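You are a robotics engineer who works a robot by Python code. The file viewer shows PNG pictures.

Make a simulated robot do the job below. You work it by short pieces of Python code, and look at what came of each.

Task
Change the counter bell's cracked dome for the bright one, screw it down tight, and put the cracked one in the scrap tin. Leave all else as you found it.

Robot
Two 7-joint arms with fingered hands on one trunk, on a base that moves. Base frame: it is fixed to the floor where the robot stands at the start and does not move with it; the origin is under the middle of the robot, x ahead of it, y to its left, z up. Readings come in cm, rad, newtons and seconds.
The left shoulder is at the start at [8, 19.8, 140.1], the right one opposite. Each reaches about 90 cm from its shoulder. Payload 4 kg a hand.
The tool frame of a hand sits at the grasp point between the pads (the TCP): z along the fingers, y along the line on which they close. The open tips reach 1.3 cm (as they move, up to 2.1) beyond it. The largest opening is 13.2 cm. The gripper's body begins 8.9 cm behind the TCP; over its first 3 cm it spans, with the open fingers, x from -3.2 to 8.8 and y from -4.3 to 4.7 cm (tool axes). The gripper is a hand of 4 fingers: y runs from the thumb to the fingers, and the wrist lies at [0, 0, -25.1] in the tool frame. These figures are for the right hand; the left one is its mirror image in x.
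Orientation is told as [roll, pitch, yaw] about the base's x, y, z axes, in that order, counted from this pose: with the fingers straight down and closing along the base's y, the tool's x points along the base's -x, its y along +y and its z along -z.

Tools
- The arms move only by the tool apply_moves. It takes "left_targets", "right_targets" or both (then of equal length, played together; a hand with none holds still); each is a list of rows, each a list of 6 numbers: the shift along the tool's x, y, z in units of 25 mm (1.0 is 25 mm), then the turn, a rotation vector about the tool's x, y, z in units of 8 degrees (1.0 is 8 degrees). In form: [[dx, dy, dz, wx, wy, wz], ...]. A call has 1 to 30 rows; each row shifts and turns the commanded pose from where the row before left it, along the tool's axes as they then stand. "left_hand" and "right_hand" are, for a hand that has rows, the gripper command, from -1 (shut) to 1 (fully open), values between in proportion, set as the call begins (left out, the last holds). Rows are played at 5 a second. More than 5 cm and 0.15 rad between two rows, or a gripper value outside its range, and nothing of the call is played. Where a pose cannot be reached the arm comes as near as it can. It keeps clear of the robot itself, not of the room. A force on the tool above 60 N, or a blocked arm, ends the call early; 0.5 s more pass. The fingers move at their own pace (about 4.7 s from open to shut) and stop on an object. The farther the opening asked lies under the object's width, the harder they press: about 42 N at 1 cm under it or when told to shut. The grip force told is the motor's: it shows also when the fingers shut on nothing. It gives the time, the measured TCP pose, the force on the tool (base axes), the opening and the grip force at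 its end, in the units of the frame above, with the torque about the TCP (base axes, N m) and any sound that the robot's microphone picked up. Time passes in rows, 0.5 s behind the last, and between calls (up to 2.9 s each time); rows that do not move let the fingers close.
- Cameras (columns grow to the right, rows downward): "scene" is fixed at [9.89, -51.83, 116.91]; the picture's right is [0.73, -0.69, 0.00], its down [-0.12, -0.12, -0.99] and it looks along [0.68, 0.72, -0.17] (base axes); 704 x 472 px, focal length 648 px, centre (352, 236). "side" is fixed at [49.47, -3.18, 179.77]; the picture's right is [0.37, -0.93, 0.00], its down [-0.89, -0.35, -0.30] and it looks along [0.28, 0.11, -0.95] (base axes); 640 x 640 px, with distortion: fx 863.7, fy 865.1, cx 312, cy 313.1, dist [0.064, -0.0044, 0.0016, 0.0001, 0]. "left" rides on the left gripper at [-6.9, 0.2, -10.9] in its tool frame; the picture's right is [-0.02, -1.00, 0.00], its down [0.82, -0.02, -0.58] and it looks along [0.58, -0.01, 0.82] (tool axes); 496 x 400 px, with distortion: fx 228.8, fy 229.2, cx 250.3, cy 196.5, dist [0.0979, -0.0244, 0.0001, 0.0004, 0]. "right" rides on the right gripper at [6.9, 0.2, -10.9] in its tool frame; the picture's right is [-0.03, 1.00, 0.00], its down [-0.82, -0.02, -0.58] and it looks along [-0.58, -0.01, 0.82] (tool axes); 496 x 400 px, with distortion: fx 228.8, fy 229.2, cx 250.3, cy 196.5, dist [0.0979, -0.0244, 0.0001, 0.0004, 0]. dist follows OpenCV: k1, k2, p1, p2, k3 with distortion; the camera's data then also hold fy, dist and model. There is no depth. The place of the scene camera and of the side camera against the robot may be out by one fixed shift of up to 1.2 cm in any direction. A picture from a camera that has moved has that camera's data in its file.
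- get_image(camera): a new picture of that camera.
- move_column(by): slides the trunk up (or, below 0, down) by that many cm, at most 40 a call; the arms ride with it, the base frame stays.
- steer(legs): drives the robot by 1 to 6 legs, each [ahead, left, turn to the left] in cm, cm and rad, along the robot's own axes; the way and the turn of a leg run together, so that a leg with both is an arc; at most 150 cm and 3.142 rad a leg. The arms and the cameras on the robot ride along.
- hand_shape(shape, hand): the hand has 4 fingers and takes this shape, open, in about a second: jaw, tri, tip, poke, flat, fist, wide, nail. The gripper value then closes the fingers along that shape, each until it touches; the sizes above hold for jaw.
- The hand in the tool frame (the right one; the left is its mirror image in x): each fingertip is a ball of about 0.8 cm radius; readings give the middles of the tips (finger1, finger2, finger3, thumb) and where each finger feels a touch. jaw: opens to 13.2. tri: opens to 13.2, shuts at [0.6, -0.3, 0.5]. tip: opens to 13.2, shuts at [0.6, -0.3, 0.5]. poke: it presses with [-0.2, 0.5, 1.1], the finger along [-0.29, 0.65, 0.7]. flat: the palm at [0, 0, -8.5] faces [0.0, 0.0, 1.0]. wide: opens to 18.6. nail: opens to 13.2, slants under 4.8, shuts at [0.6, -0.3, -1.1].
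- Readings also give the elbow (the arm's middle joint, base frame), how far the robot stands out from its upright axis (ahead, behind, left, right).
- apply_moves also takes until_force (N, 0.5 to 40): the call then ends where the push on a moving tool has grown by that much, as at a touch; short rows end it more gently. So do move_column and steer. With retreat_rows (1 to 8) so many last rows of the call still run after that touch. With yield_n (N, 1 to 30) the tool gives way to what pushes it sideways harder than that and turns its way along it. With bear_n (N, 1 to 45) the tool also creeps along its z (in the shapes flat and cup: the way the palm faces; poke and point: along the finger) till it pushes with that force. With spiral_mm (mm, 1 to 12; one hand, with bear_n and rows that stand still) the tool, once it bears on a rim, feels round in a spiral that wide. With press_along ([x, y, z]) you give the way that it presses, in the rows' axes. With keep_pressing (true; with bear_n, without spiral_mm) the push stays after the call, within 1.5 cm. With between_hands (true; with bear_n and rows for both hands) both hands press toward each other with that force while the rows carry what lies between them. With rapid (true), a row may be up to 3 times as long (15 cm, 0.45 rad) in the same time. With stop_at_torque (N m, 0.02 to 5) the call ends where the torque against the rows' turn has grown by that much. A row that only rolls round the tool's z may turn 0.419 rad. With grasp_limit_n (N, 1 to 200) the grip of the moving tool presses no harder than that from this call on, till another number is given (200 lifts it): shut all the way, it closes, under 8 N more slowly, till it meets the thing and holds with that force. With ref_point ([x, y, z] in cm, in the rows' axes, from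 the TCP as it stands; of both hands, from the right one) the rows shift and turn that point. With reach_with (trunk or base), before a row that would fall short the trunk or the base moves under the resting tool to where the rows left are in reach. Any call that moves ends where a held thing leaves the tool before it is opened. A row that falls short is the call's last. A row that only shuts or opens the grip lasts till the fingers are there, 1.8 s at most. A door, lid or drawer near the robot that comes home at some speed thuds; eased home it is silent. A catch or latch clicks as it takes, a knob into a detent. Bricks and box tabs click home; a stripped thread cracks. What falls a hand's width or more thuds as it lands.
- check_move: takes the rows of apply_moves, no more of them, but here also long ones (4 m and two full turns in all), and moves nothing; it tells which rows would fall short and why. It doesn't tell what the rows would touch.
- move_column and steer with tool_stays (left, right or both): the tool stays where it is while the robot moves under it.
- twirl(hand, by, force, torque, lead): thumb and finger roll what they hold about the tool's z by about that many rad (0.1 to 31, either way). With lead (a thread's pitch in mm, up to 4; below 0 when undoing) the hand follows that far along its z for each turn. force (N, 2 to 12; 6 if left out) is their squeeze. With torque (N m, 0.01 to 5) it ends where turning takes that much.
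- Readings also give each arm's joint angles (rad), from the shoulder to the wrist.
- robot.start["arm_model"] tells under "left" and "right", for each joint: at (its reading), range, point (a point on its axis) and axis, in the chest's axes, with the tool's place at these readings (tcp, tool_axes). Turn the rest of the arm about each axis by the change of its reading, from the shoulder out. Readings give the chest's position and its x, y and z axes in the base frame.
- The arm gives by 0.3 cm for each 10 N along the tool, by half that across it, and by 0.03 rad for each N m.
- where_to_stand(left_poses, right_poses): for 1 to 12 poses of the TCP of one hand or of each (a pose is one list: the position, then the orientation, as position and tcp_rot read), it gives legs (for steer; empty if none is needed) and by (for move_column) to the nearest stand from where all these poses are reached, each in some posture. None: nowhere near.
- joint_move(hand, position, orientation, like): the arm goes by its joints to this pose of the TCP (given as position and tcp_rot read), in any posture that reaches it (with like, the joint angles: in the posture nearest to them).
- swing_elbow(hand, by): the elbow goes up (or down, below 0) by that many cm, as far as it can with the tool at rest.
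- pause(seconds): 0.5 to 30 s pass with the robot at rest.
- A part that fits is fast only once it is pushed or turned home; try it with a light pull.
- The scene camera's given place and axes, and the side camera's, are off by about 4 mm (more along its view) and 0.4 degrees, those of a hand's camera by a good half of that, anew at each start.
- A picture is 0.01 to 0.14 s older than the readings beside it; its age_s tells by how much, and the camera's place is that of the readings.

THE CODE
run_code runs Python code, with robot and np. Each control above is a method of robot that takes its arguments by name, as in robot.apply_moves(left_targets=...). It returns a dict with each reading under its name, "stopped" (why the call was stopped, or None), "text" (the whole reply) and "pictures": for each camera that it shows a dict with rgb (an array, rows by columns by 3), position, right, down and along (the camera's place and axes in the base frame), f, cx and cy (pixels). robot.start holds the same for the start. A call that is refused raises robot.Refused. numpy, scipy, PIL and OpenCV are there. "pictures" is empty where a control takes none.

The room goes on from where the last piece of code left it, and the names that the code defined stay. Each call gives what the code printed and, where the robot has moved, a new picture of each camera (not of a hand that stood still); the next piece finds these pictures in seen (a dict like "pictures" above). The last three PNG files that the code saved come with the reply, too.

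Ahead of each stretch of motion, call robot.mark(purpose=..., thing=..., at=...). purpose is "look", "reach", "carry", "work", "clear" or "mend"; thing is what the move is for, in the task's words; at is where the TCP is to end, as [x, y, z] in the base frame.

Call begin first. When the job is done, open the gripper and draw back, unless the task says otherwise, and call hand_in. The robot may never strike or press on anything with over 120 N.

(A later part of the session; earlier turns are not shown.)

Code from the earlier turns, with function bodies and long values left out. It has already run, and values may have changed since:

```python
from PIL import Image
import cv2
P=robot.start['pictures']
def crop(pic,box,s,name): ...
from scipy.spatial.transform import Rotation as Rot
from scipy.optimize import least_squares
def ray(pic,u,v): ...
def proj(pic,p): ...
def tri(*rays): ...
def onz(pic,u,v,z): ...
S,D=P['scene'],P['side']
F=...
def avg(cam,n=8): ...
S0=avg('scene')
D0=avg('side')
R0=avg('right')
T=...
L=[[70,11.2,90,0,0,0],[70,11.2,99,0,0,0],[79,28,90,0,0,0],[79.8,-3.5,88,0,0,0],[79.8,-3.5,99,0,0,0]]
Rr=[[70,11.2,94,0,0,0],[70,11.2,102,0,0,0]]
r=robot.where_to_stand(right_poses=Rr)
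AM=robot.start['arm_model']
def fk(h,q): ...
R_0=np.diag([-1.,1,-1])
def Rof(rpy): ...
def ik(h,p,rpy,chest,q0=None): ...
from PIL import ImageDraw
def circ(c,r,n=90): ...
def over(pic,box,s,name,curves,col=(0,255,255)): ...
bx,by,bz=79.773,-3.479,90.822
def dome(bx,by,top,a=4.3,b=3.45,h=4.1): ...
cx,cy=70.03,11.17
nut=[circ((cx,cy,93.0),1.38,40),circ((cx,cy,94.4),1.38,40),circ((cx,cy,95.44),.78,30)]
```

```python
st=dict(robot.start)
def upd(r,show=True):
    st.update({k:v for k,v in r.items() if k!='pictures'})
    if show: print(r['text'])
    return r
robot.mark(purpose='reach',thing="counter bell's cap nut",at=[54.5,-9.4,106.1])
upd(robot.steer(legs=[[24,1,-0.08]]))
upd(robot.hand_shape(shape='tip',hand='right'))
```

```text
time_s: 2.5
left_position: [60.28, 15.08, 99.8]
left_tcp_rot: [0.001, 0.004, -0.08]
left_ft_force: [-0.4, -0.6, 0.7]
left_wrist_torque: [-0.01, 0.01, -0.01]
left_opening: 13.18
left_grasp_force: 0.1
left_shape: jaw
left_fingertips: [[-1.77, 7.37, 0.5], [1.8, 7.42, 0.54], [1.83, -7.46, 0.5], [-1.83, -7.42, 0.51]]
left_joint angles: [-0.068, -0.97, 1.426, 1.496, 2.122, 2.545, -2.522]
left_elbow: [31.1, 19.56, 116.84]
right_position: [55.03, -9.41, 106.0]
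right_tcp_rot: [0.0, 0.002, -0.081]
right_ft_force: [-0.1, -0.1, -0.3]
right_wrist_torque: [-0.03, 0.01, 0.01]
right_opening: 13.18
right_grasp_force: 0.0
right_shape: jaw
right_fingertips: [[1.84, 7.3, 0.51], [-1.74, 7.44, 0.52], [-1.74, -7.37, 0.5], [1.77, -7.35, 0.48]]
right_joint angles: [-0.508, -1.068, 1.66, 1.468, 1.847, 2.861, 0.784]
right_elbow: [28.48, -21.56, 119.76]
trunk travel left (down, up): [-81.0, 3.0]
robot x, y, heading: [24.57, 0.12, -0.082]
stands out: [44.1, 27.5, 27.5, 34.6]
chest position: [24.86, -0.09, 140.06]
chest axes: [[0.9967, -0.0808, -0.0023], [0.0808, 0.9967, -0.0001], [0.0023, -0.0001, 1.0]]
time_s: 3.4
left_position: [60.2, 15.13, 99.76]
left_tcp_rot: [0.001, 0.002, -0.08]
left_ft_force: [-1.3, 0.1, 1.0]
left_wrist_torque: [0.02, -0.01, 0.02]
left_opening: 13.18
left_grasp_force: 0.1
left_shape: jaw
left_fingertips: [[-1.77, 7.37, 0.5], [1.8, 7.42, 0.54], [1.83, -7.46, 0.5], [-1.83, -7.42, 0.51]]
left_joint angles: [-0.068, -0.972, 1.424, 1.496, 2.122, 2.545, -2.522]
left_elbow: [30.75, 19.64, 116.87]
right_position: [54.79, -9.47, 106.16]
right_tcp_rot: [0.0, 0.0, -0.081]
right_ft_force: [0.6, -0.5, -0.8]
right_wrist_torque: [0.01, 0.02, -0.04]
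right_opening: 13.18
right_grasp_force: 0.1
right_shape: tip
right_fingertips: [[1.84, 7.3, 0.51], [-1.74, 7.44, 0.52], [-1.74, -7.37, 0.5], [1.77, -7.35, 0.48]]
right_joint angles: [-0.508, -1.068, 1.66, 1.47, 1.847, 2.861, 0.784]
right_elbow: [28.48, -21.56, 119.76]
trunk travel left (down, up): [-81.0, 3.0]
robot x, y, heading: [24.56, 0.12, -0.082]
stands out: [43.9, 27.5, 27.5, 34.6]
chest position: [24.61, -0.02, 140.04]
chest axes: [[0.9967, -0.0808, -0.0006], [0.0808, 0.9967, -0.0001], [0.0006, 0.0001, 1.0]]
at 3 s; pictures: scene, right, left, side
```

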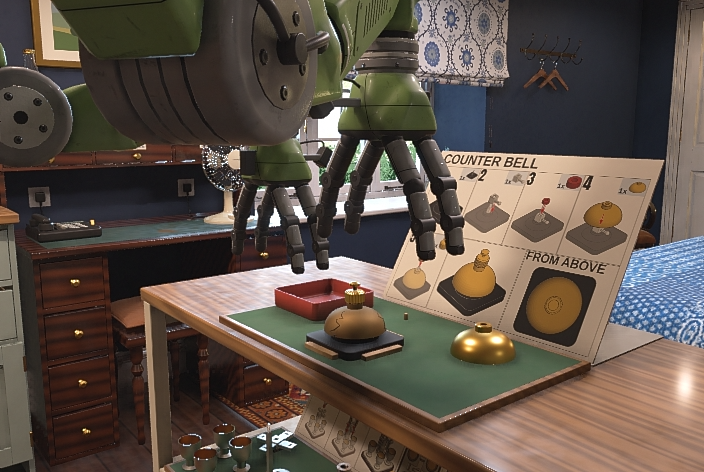

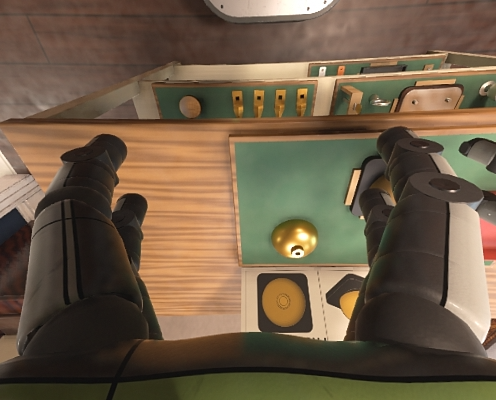

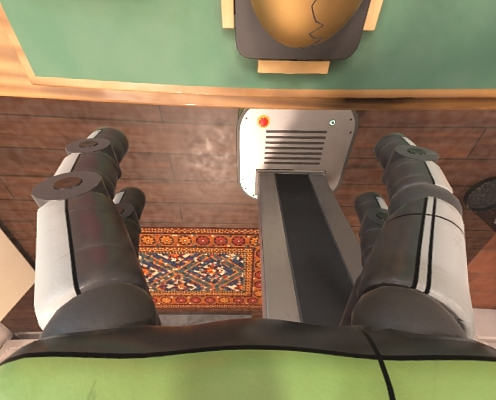

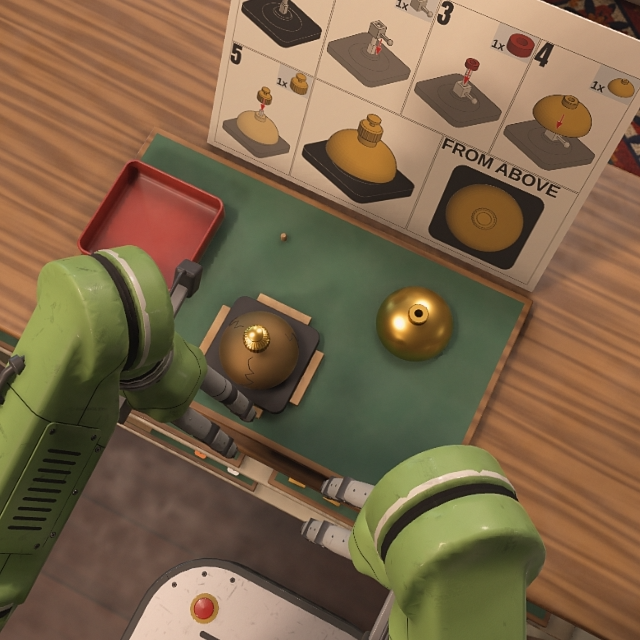

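```python
def pose(h): return np.array(st[h+'_position'],float),Rof(st[h+'_tcp_rot'])
def tips(h):
    p,R=pose(h); return p+np.array(st[h+'_fingertips'])@R.T
def ball(pic,c,r=0.8,n=40):
    d=np.array(c)-pic['position']; d/=np.linalg.norm(d); a=np.cross(d,[0.3,0.5,0.1]); a/=np.linalg.norm(a); b=np.cross(d,a)
    t=np.linspace(0,2*np.pi,n); return np.vstack([c+r*(np.outer(np.cos(t),a)+np.outer(np.sin(t),b)),c])
S1=avg('scene');D1=avg('side');R1=avg('right');L1=avg('left')
tp1=np.vstack([tips('left'),tips('right')]); print(tp1)
a=over(S1,(225,225,345,285),10,None,[ball(S1,c) for c in tp1]); b=over(S1,(360,210,480,270),10,None,[ball(S1,c) for c in tp1])
def stack(ims,name,hor=False):
    if hor:
        im=Image.new('RGB',(sum(i.width for i in ims),max(i.height for i in ims))); o=0
        for i in ims: im.paste(i,(o,0)); o+=i.width
    else:
        im=Image.new('RGB',(max(i.width for i in ims),sum(i.height for i in ims))); o=0
        for i in ims: im.paste(i,(0,o)); o+=i.height
    im.save(name)
stack([a,b],'a.png')
over(D1,(200,380,370,560),6,'b.png',[ball(D1,c) for c in tp1])
over(R1,(60,100,450,290),3.5,'c.png',[ball(R1,c) for c in tp1]+dome(bx,by,bz)[:1]+dome(bx,by,bz)[-3:])
```

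```text
[[ 62.552  22.336  99.264]
 [ 58.998  22.671  99.231]
 [ 57.779   7.841  99.256]
 [ 61.43    7.588  99.239]
 [ 53.547  -2.045 105.65 ]
 [ 57.126  -2.195 105.64 ]
 [ 55.928 -16.957 105.66 ]
 [ 52.431 -16.653 105.68 ]]
at 3 s; pictures: a.png, b.png, c.png
```

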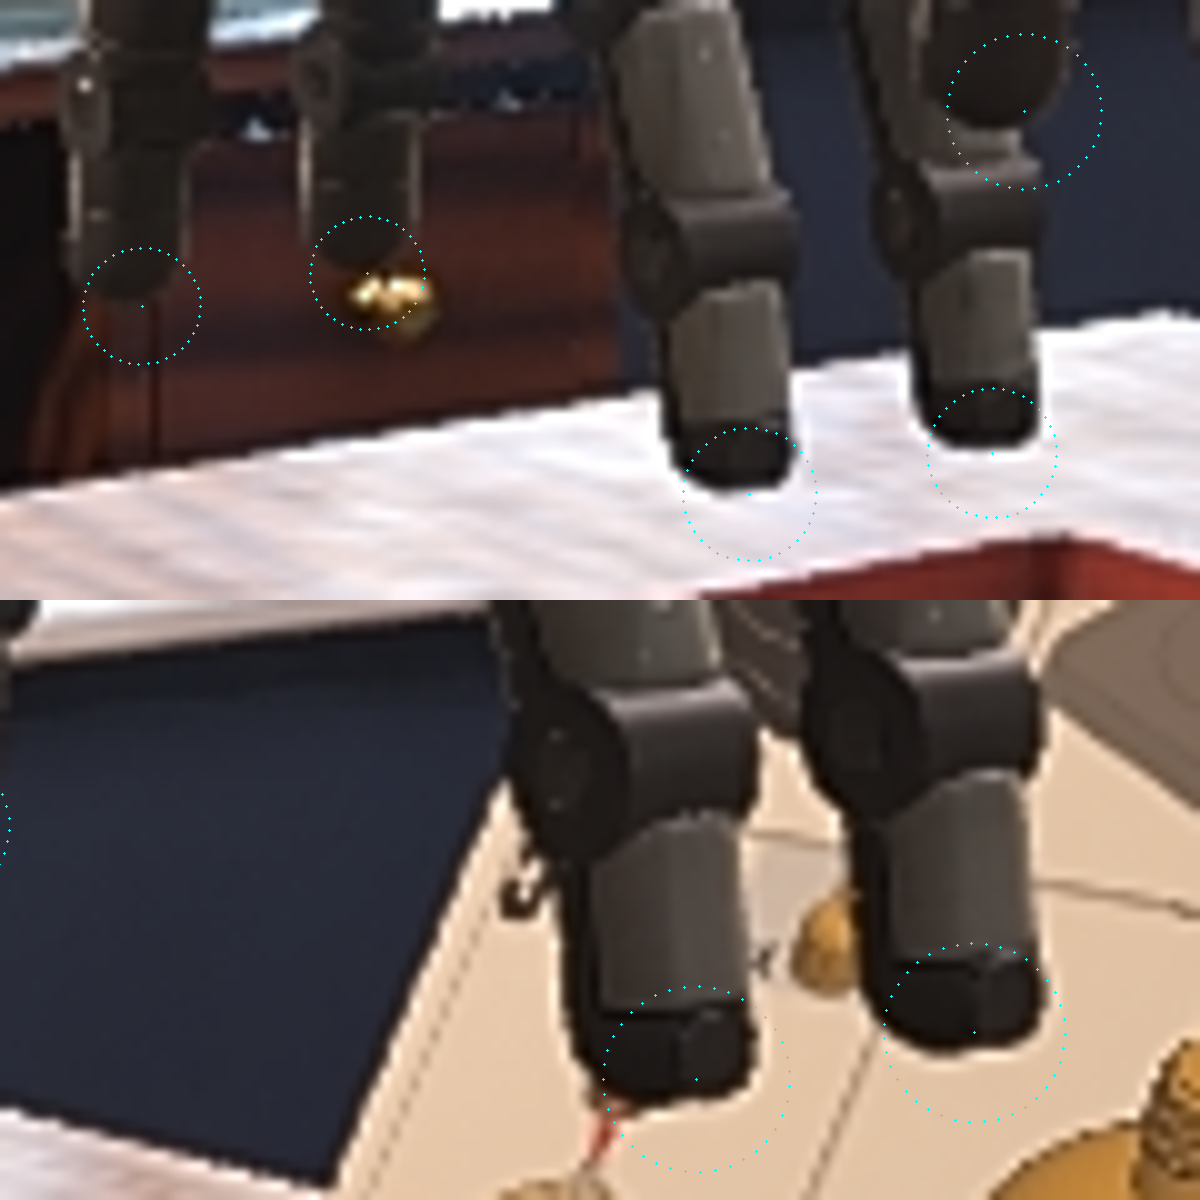

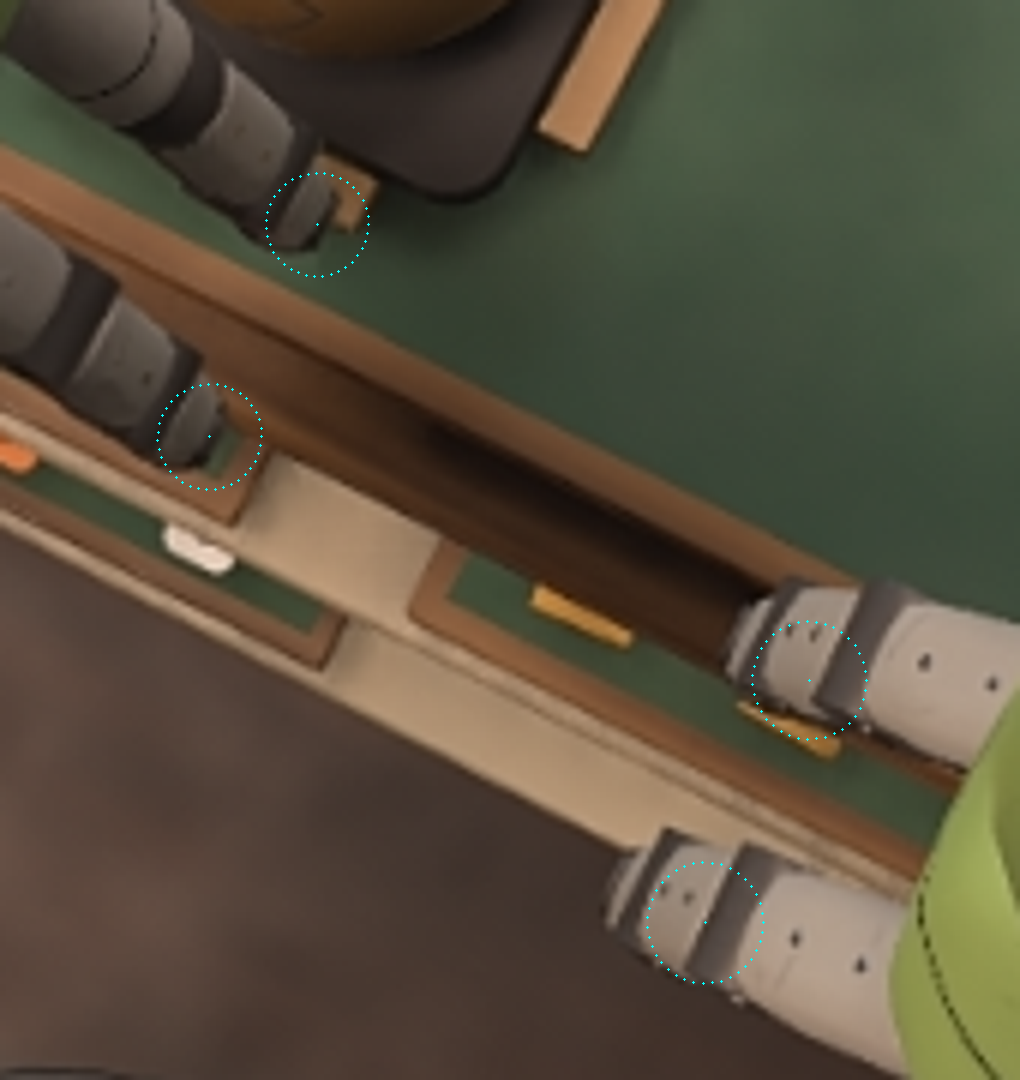

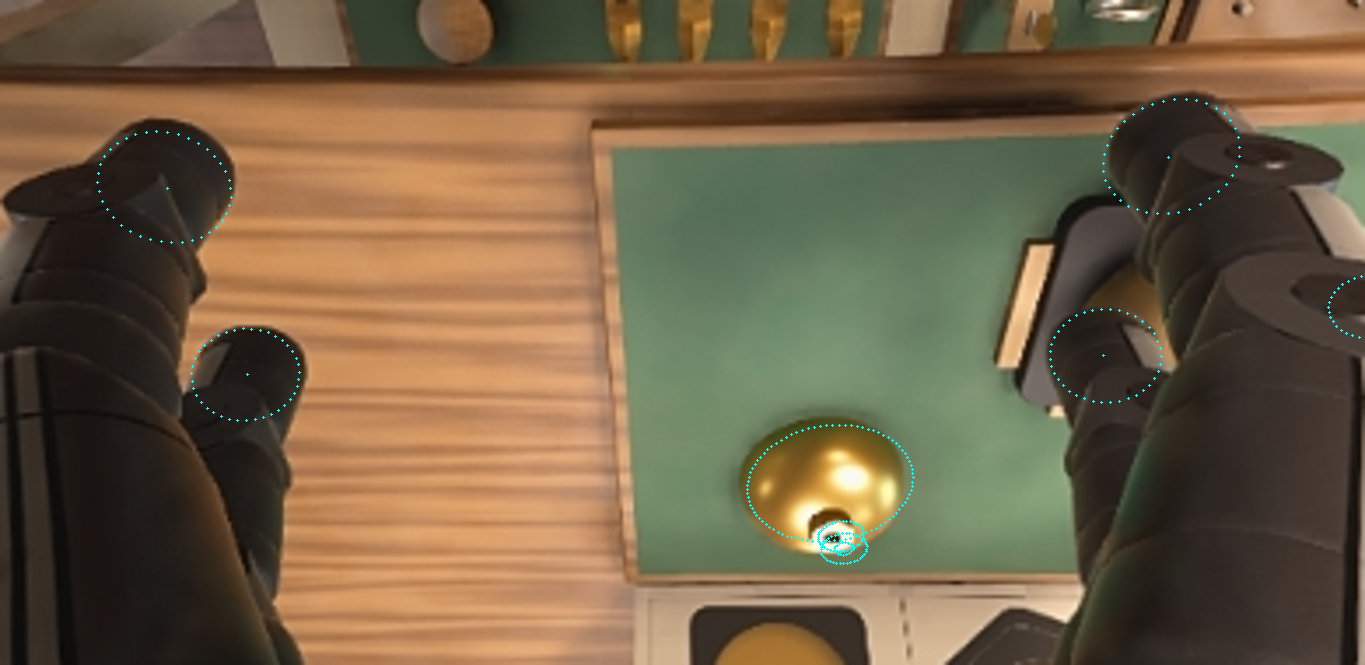

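```python
from scipy.interpolate import BSpline
OFF=np.array([0.1,0.42,0.75])
def fix(pic):
    p=dict(pic); p['position']=np.array(pic['position'])-OFF; return p
def plan(h,way,rpy=None,n=None,step=2.5,p0=None,R0=None,ease=True):
    """smooth path through control points (corners rounded); rows in tool axes"""
    p,R=pose(h)
    if p0 is not None: p=np.array(p0,float)
    if R0 is not None: R=R0
    C=np.vstack([p]+[np.array(w,float) for w in way]); k=min(2,len(C)-1)
    kn=np.r_[[0]*k,np.linspace(0,1,len(C)-k+1),[1]*k]; X=BSpline(kn,C,k)(np.linspace(0,1,400))
    s=np.r_[0,np.cumsum(np.linalg.norm(np.diff(X,axis=0),axis=1))]+np.arange(400)*1e-9
    rv=np.zeros(3) if rpy is None else Rot.from_matrix(R.T@Rof(rpy)).as_rotvec()
    if n is None: n=int(max(2,np.ceil(s[-1]/step),np.ceil(np.linalg.norm(rv)/0.09)))
    t=np.linspace(0,1,n+1); e=0.4*t+0.6*(3*t*t-2*t**3) if ease else t
    Pp=np.c_[[np.interp(e*s[-1],s,X[:,i]) for i in range(3)]].T
    rows=[]
    for i in range(n):
        Ri=R@Rot.from_rotvec(rv*e[i]).as_matrix()
        rows.append([float(x) for x in np.r_[Ri.T@(Pp[i+1]-Pp[i])/2.5,np.degrees(rv*(e[i+1]-e[i]))/8]])
    return rows
def g(op): return float(np.clip(op/13.2*2-1,-1,1))
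YAW=-0.08; RP=[0,0,YAW]
bell=np.array([69.9,10.75])
pin=Rof(RP)@np.array([0.6,-0.3,0.5])
tgt=np.r_[bell,98.0]-pin; print(tgt)
rr=plan('right',[[62,-2,104.5],[tgt[0],tgt[1]-1,102],tgt],RP,n=14)
ll=plan('left',[[62,34,100]],RP,n=9)+[[0]*6]*5
print(robot.check_move(left_targets=ll,right_targets=rr)['text'])
```

```text
[70.522 11.001 98.5  ]
left hand would fall short: row 3, 4, 5, 6, 7, 8, 9 (row 3: the arm would meet the robot's body; short by 0.9 cm and 0.0 rad; another posture of the arm reaches the last pose; with reach_with the robot looks for a place from which the rows are in reach)
left fingertips at the last pose, as now bent (base frame): [[64.4, 41.3, 99.6], [60.9, 41.5, 99.6], [59.7, 26.8, 99.6], [63.2, 26.5, 99.6]]
right fingertips at the last pose, as now bent (base frame): [[69.3, 18.6, 98.0], [72.9, 18.3, 98.0], [71.7, 3.5, 98.0], [68.2, 3.8, 98.0]]
at 3 s; pictures: scene, side
```

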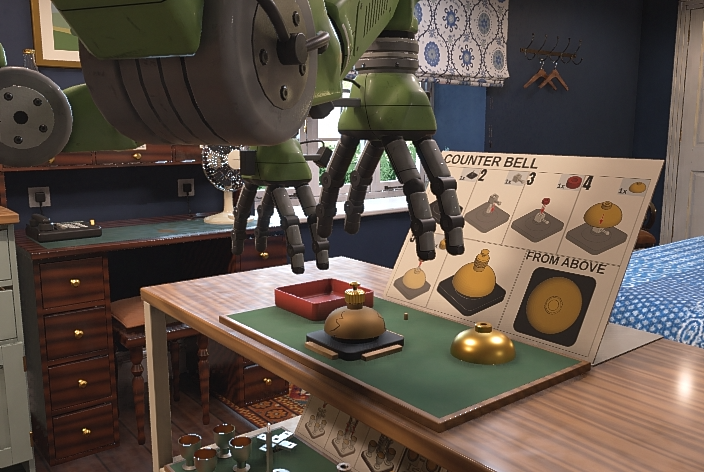

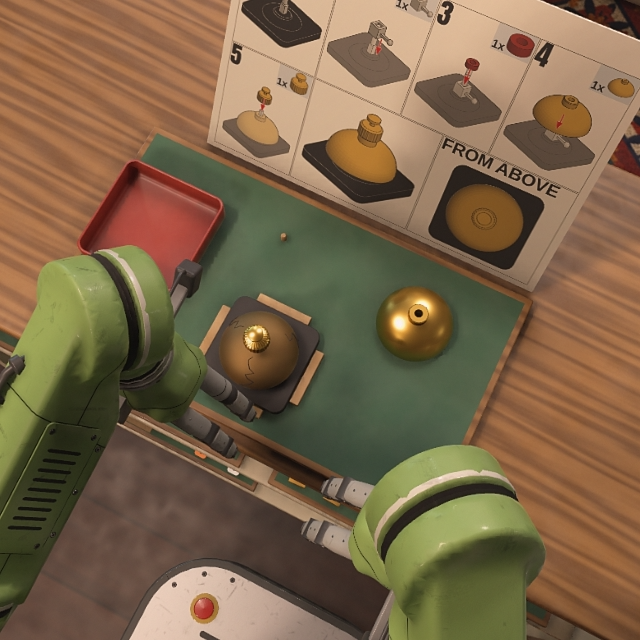

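```python
for w in ([[72,34,100]],[[68,21,100],[72,34,100]],[[74,33,99.8]]):
    ll=plan('left',w,RP,n=10)+[[0]*6]*4
    print(w,robot.check_move(left_targets=ll,right_targets=rr)['text'])
```

```text
[[72, 34, 100]] left hand would fall short: row 4 (row 4: the arm would meet the robot's body; short by 2.5 cm and 0.0 rad; another posture of the arm reaches the last pose; with reach_with the robot looks for a place from which the rows are in reach)
left fingertips at the last pose, as now bent (base frame): [[74.4, 41.2, 99.6], [70.8, 41.5, 99.6], [69.6, 26.8, 99.6], [73.2, 26.5, 99.6]]
right fingertips at the last pose, as now bent (base frame): [[69.3, 18.6, 98.0], [72.9, 18.3, 98.0], [71.7, 3.5, 98.0], [68.2, 3.8, 98.0]]
[[68, 21, 100], [72, 34, 100]] every row is in reach
left fingertips at the last pose, as now bent (base frame): [[74.4, 41.2, 99.6], [70.9, 41.5, 99.6], [69.7, 26.8, 99.6], [73.2, 26.5, 99.6]]
right fingertips at the last pose, as now bent (base frame): [[69.3, 18.6, 98.0], [72.9, 18.3, 98.0], [71.7, 3.5, 98.0], [68.2, 3.8, 98.0]]
[[74, 33, 99.8]] left hand would fall short: row 4 (row 4: the arm would meet the robot's body; short by 2.2 cm and 0.0 rad; another posture of the arm reaches the last pose; with reach_with the robot looks for a place from which the rows are in reach)
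left fingertips at the last pose, as now bent (base frame): [[76.4, 40.2, 99.4], [72.9, 40.5, 99.4], [71.7, 25.8, 99.4], [75.2, 25.5, 99.4]]
right fingertips at the last pose, as now bent (base frame): [[69.3, 18.6, 98.0], [72.9, 18.3, 98.0], [71.7, 3.5, 98.0], [68.2, 3.8, 98.0]]
at 3 s; pictures: scene, side
```

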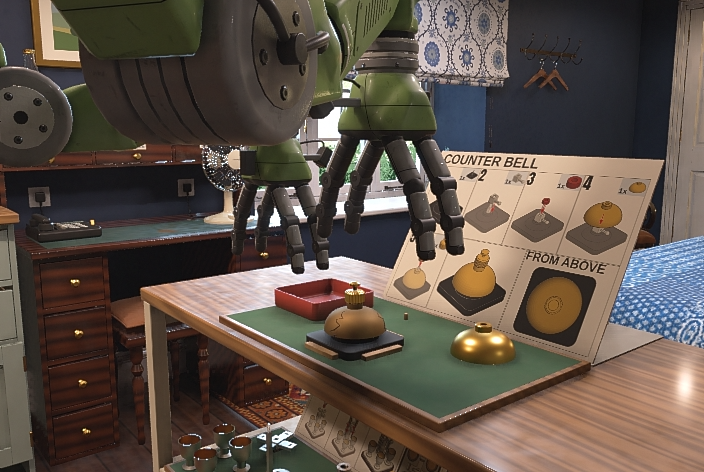

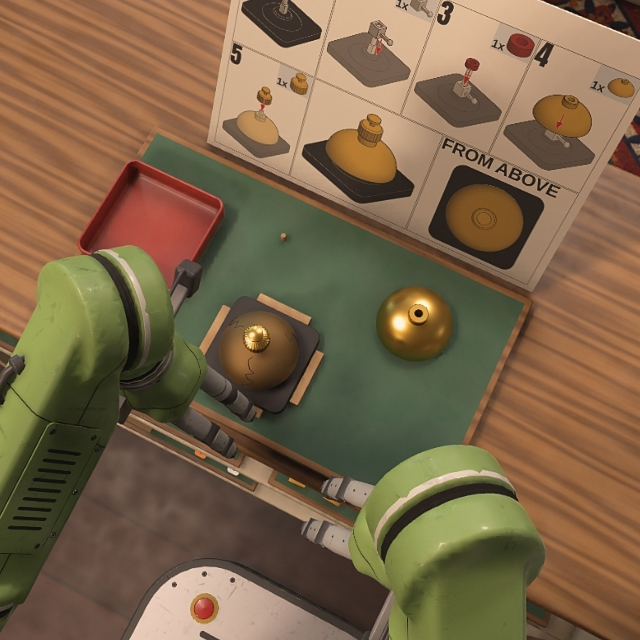

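```python
ll=plan('left',[[69,20,100],[72,34,100]],RP,n=10)+[[0]*6]*4
c=robot.check_move(left_targets=ll,right_targets=rr)['text']; assert 'every row' in c,c
robot.mark(purpose='reach',thing="counter bell's cap nut",at=[float(x) for x in tgt])
upd(robot.apply_moves(left_targets=ll,right_targets=rr,right_hand=g(4.4)))
print(tips('right'))
```

```text
time_s: 7.6
left_position: [72.07, 33.89, 100.15]
left_tcp_rot: [0.001, 0.004, -0.08]
left_ft_force: [-0.3, -1.0, 0.3]
left_wrist_torque: [0.01, -0.02, -0.03]
left_opening: 13.18
left_grasp_force: 0.1
left_shape: jaw
left_fingertips: [[-1.77, 7.37, 0.5], [1.8, 7.42, 0.54], [1.83, -7.46, 0.5], [-1.83, -7.42, 0.51]]
left_joint angles: [0.45, -0.377, 1.454, 0.796, 2.239, 2.388, -2.923]
left_elbow: [43.39, 22.83, 119.5]
right_position: [70.56, 11.01, 98.5]
right_tcp_rot: [0.0, 0.002, -0.081]
right_ft_force: [-0.3, 0.0, 0.0]
right_wrist_torque: [0.02, 0.02, -0.01]
right_opening: 4.5
right_grasp_force: 0.0
right_shape: tip
right_fingertips: [[1.87, 2.95, 0.48], [-1.79, 3.04, 0.45], [-1.76, -2.95, 0.52], [1.77, -2.97, 0.49]]
right_joint angles: [-0.75, 0.213, 0.857, 0.777, 2.274, 2.339, 1.454]
right_elbow: [46.72, -7.88, 118.76]
left joints allow a turn about the tool's z of: [0.175, -6.283]
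right joints allow a turn about the tool's z of: [1.745, -4.712]
trunk travel left (down, up): [-81.0, 3.0]
robot x, y, heading: [24.56, 0.12, -0.082]
stands out: [54.2, 27.5, 45.9, 29.2]
chest position: [24.73, 0.21, 140.15]
chest axes: [[0.9967, -0.0808, -0.002], [0.0807, 0.9967, -0.0014], [0.0022, 0.0012, 1.0]]
[[68.934 14.102 98.024]
 [72.589 13.895 98.046]
 [72.075  7.927 97.976]
 [68.555  8.193 98.014]]
at 8 s; pictures: scene, right, left, side
```

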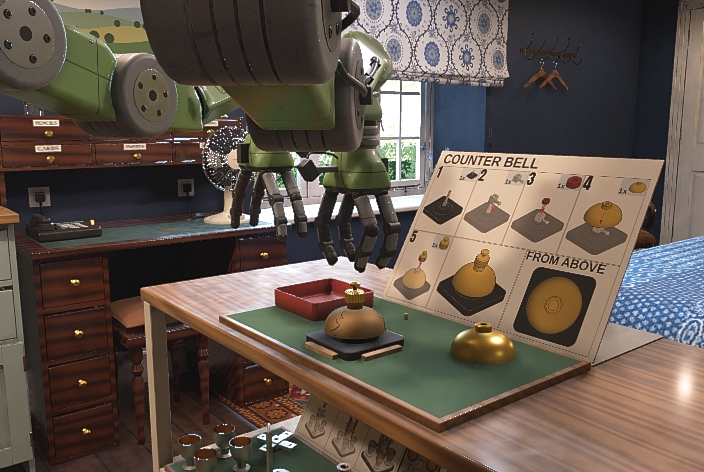

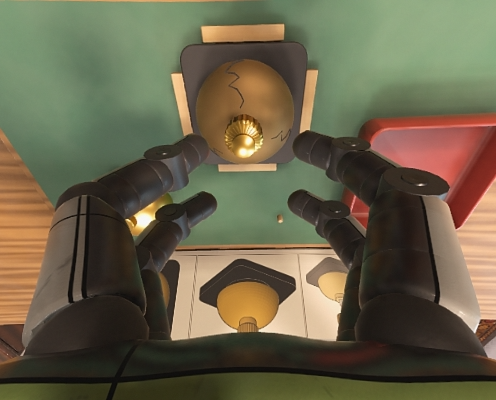

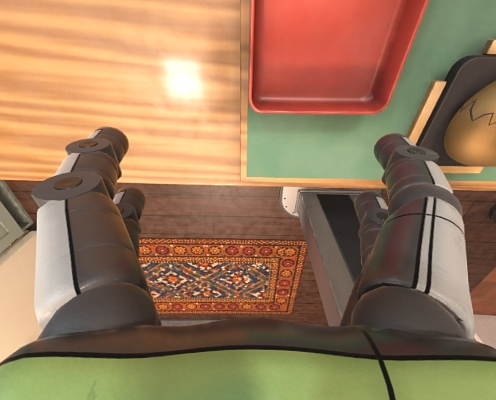

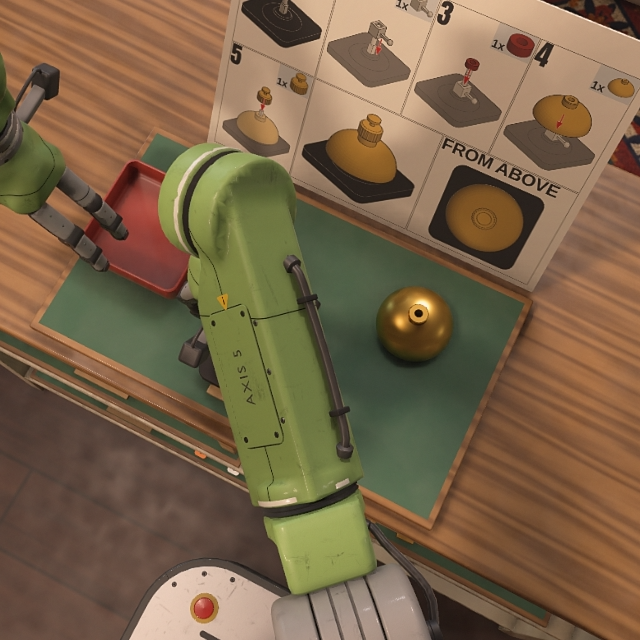

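```python
R2=avg('right');S2=fix(avg('scene'));L2=avg('left')
def nutm(x,y,z0): return [circ((x,y,z0),1.38,60),circ((x,y,z0+1.3),1.38,60),circ((x,y,z0+2.5),.8,40)]
tp2=tips('right')
over(R2,(170,40,330,230),6,'a.png',[ball(R2,c) for c in tp2]+nutm(*bell,92.15)+dome(*bell,92.2)[:2])
over(S2,(305,215,415,350),8,'b.png',[ball(S2,c) for c in tp2]+nutm(*bell,92.15)+dome(*bell,92.2)[:1])
over(R2,(215,105,275,165),16,'c.png',nutm(*bell,92.15))
```

```text
at 8 s; pictures: a.png, b.png, c.png
```

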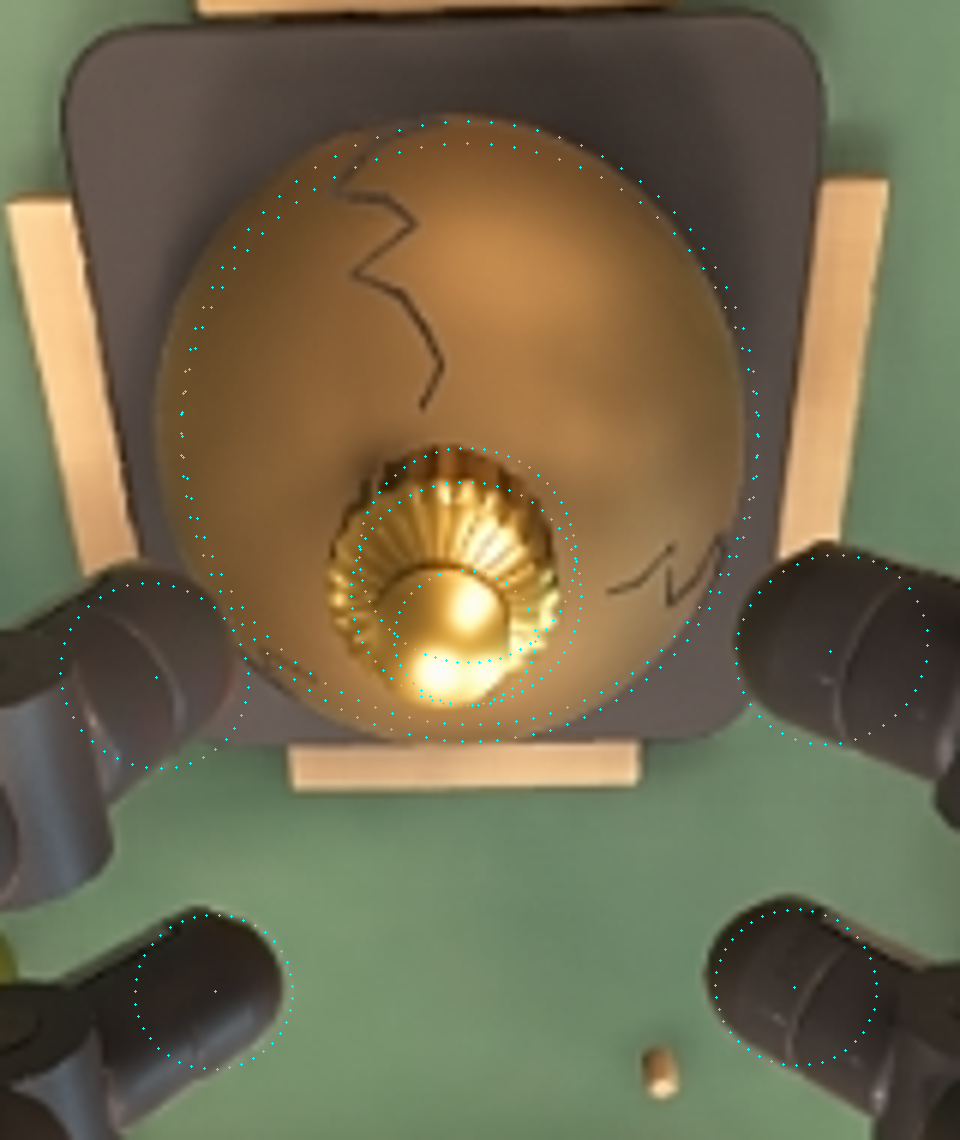

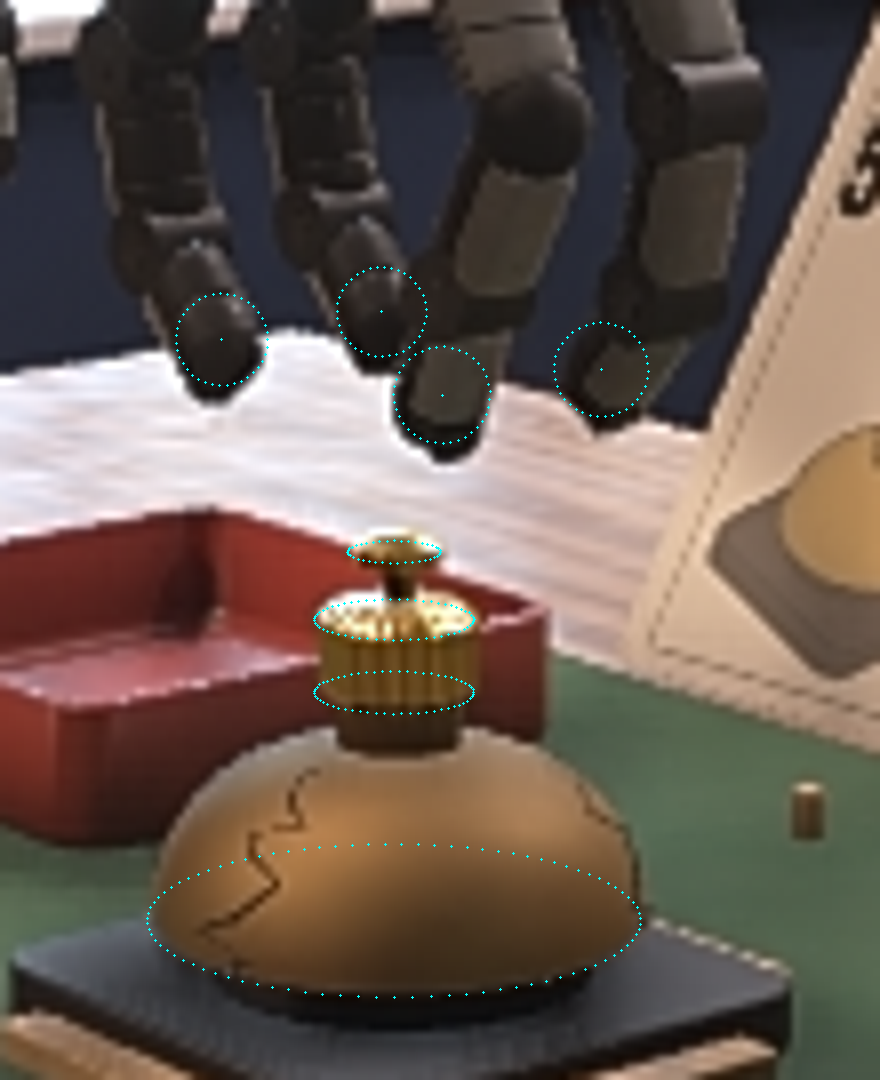

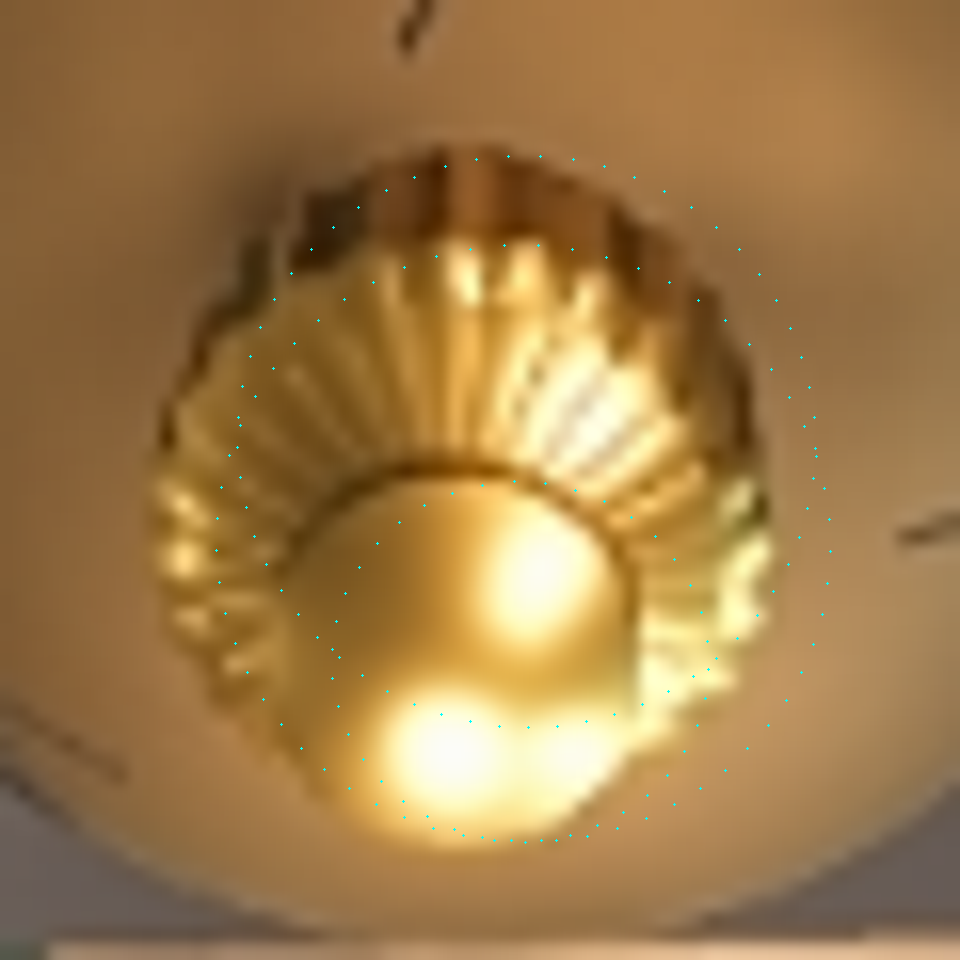

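```python
bell=np.array([69.9,10.48])
tgt=np.r_[bell,93.4]
robot.mark(purpose='reach',thing="counter bell's cap nut",at=[float(x) for x in tgt])
rr=plan('right',[[*bell,97],tgt],RP,n=7)
def brief(r,h):
    upd(r,False)
    skip=('left' if h=='right' else 'right','chest','stands','robot x','trunk',h+'_elbow')
    print('\n'.join(l for l in r['text'].split('\n') if not l.startswith(skip))); print('stopped:',r['stopped']); return r
brief(robot.apply_moves(right_targets=rr,right_hand=g(2.6),until_force=6),'right')
R3=avg('right');S3=fix(avg('scene'));tp=tips('right')
over(R3,(160,70,340,260),5,'a.png',[ball(R3,c) for c in tp]+nutm(*bell,92.2)+dome(*bell,92.2)[:2])
over(S3,(315,245,405,345),10,'b.png',[ball(S3,c) for c in tp]+nutm(*bell,92.2))
```

```text
time_s: 10.1
right_position: [69.92, 10.38, 93.44]
right_tcp_rot: [-0.001, 0.002, -0.081]
right_ft_force: [0.6, -0.6, -0.5]
right_wrist_torque: [-0.02, 0.02, 0.01]
right_opening: 2.42
right_grasp_force: 0.0
right_shape: tip
right_fingertips: [[1.78, 1.88, 0.51], [-1.8, 1.99, 0.48], [-1.74, -2.06, 0.65], [1.81, -2.11, 0.54]]
right_joint angles: [-0.749, 0.194, 0.735, 0.827, 2.37, 2.19, 1.548]
right joints allow a turn about the tool's z of: [1.571, -4.712]
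stopped: None
at 10 s; pictures: scene, right, side, a.png, b.png
```

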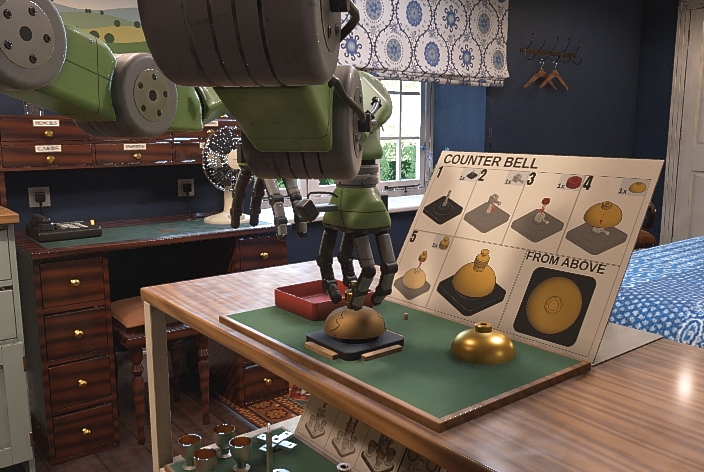

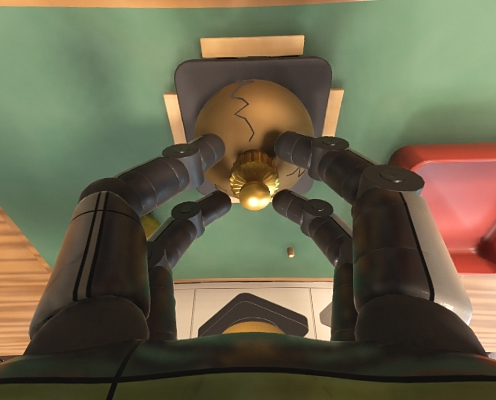

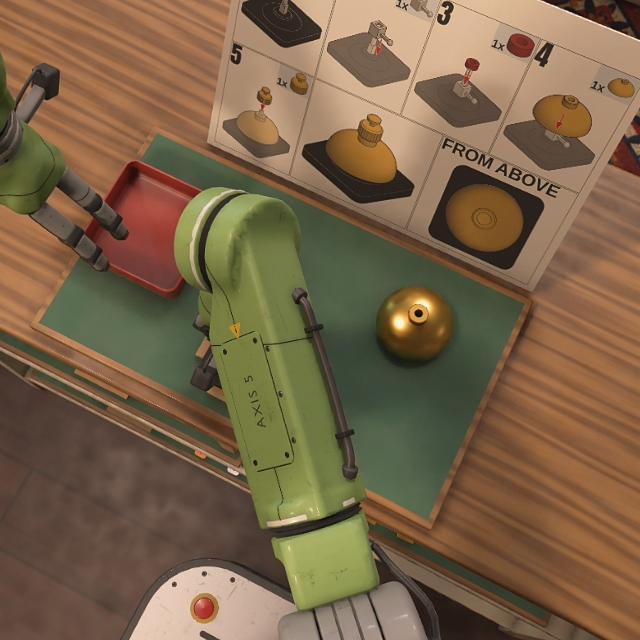

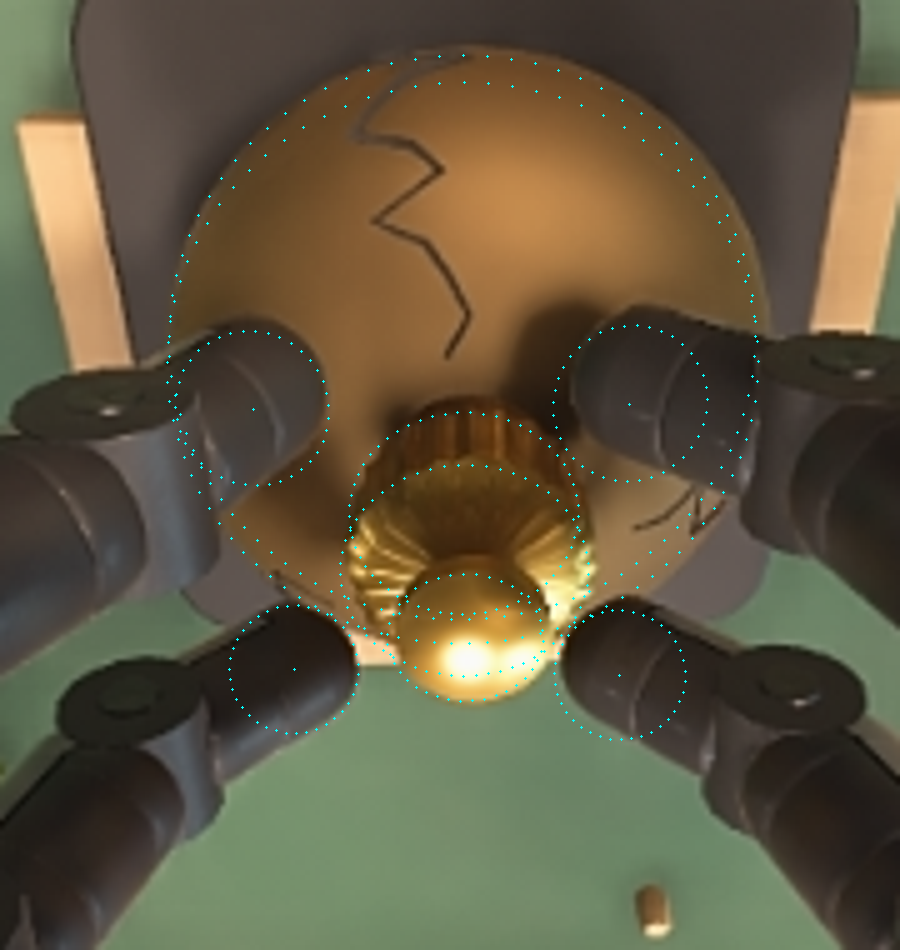

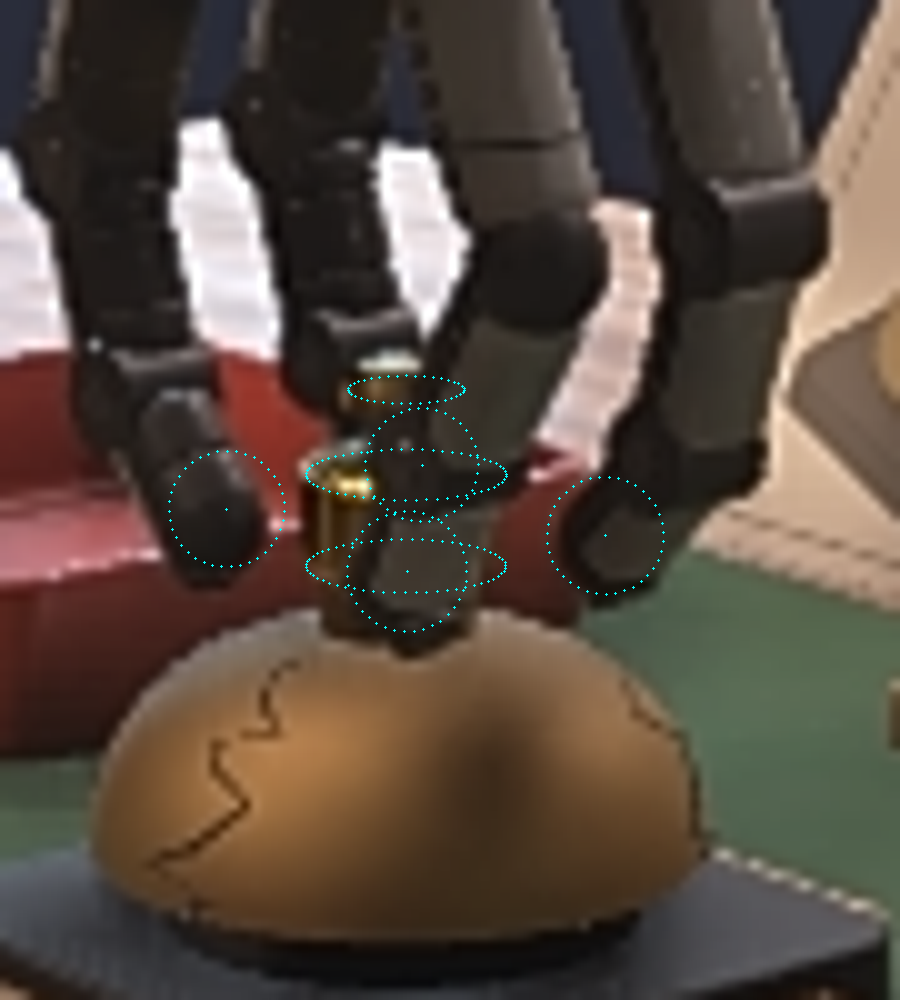

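```python
robot.mark(purpose='work',thing="counter bell's cap nut",at=[69.9,10.45,93.45])
Z=[0.]*6
brief(robot.apply_moves(right_targets=[[0,0.025,0,0,0,0],Z,Z],right_hand=-1,grasp_limit_n=18),'right')
R4=avg('right',4);tp=tips('right')
over(R4,(160,70,340,260),5,'a.png',[ball(R4,c) for c in tp])
```

```text
time_s: 11.8
right_position: [69.88, 10.55, 93.35]
right_tcp_rot: [0.0, 0.002, -0.081]
right_ft_force: [-1.0, 1.4, 0.1]
right_mean force: [-0.76, 0.27, 0.22]
right_wrist_torque: [0.11, 0.15, 0.01]
right_opening: 0.01
right_grasp_force: 12.4
right_shape: tip
right_fingertips: [[1.82, 0.42, 0.49], [-1.86, 0.22, 0.36], [-1.79, -0.26, 0.54], [1.89, -0.2, 0.37]]
right_joint angles: [-0.75, 0.195, 0.731, 0.827, 2.374, 2.187, 1.552]
right joints allow a turn about the tool's z of: [1.571, -4.712]
stopped: None
at 12 s; pictures: scene, right, side, a.png
```

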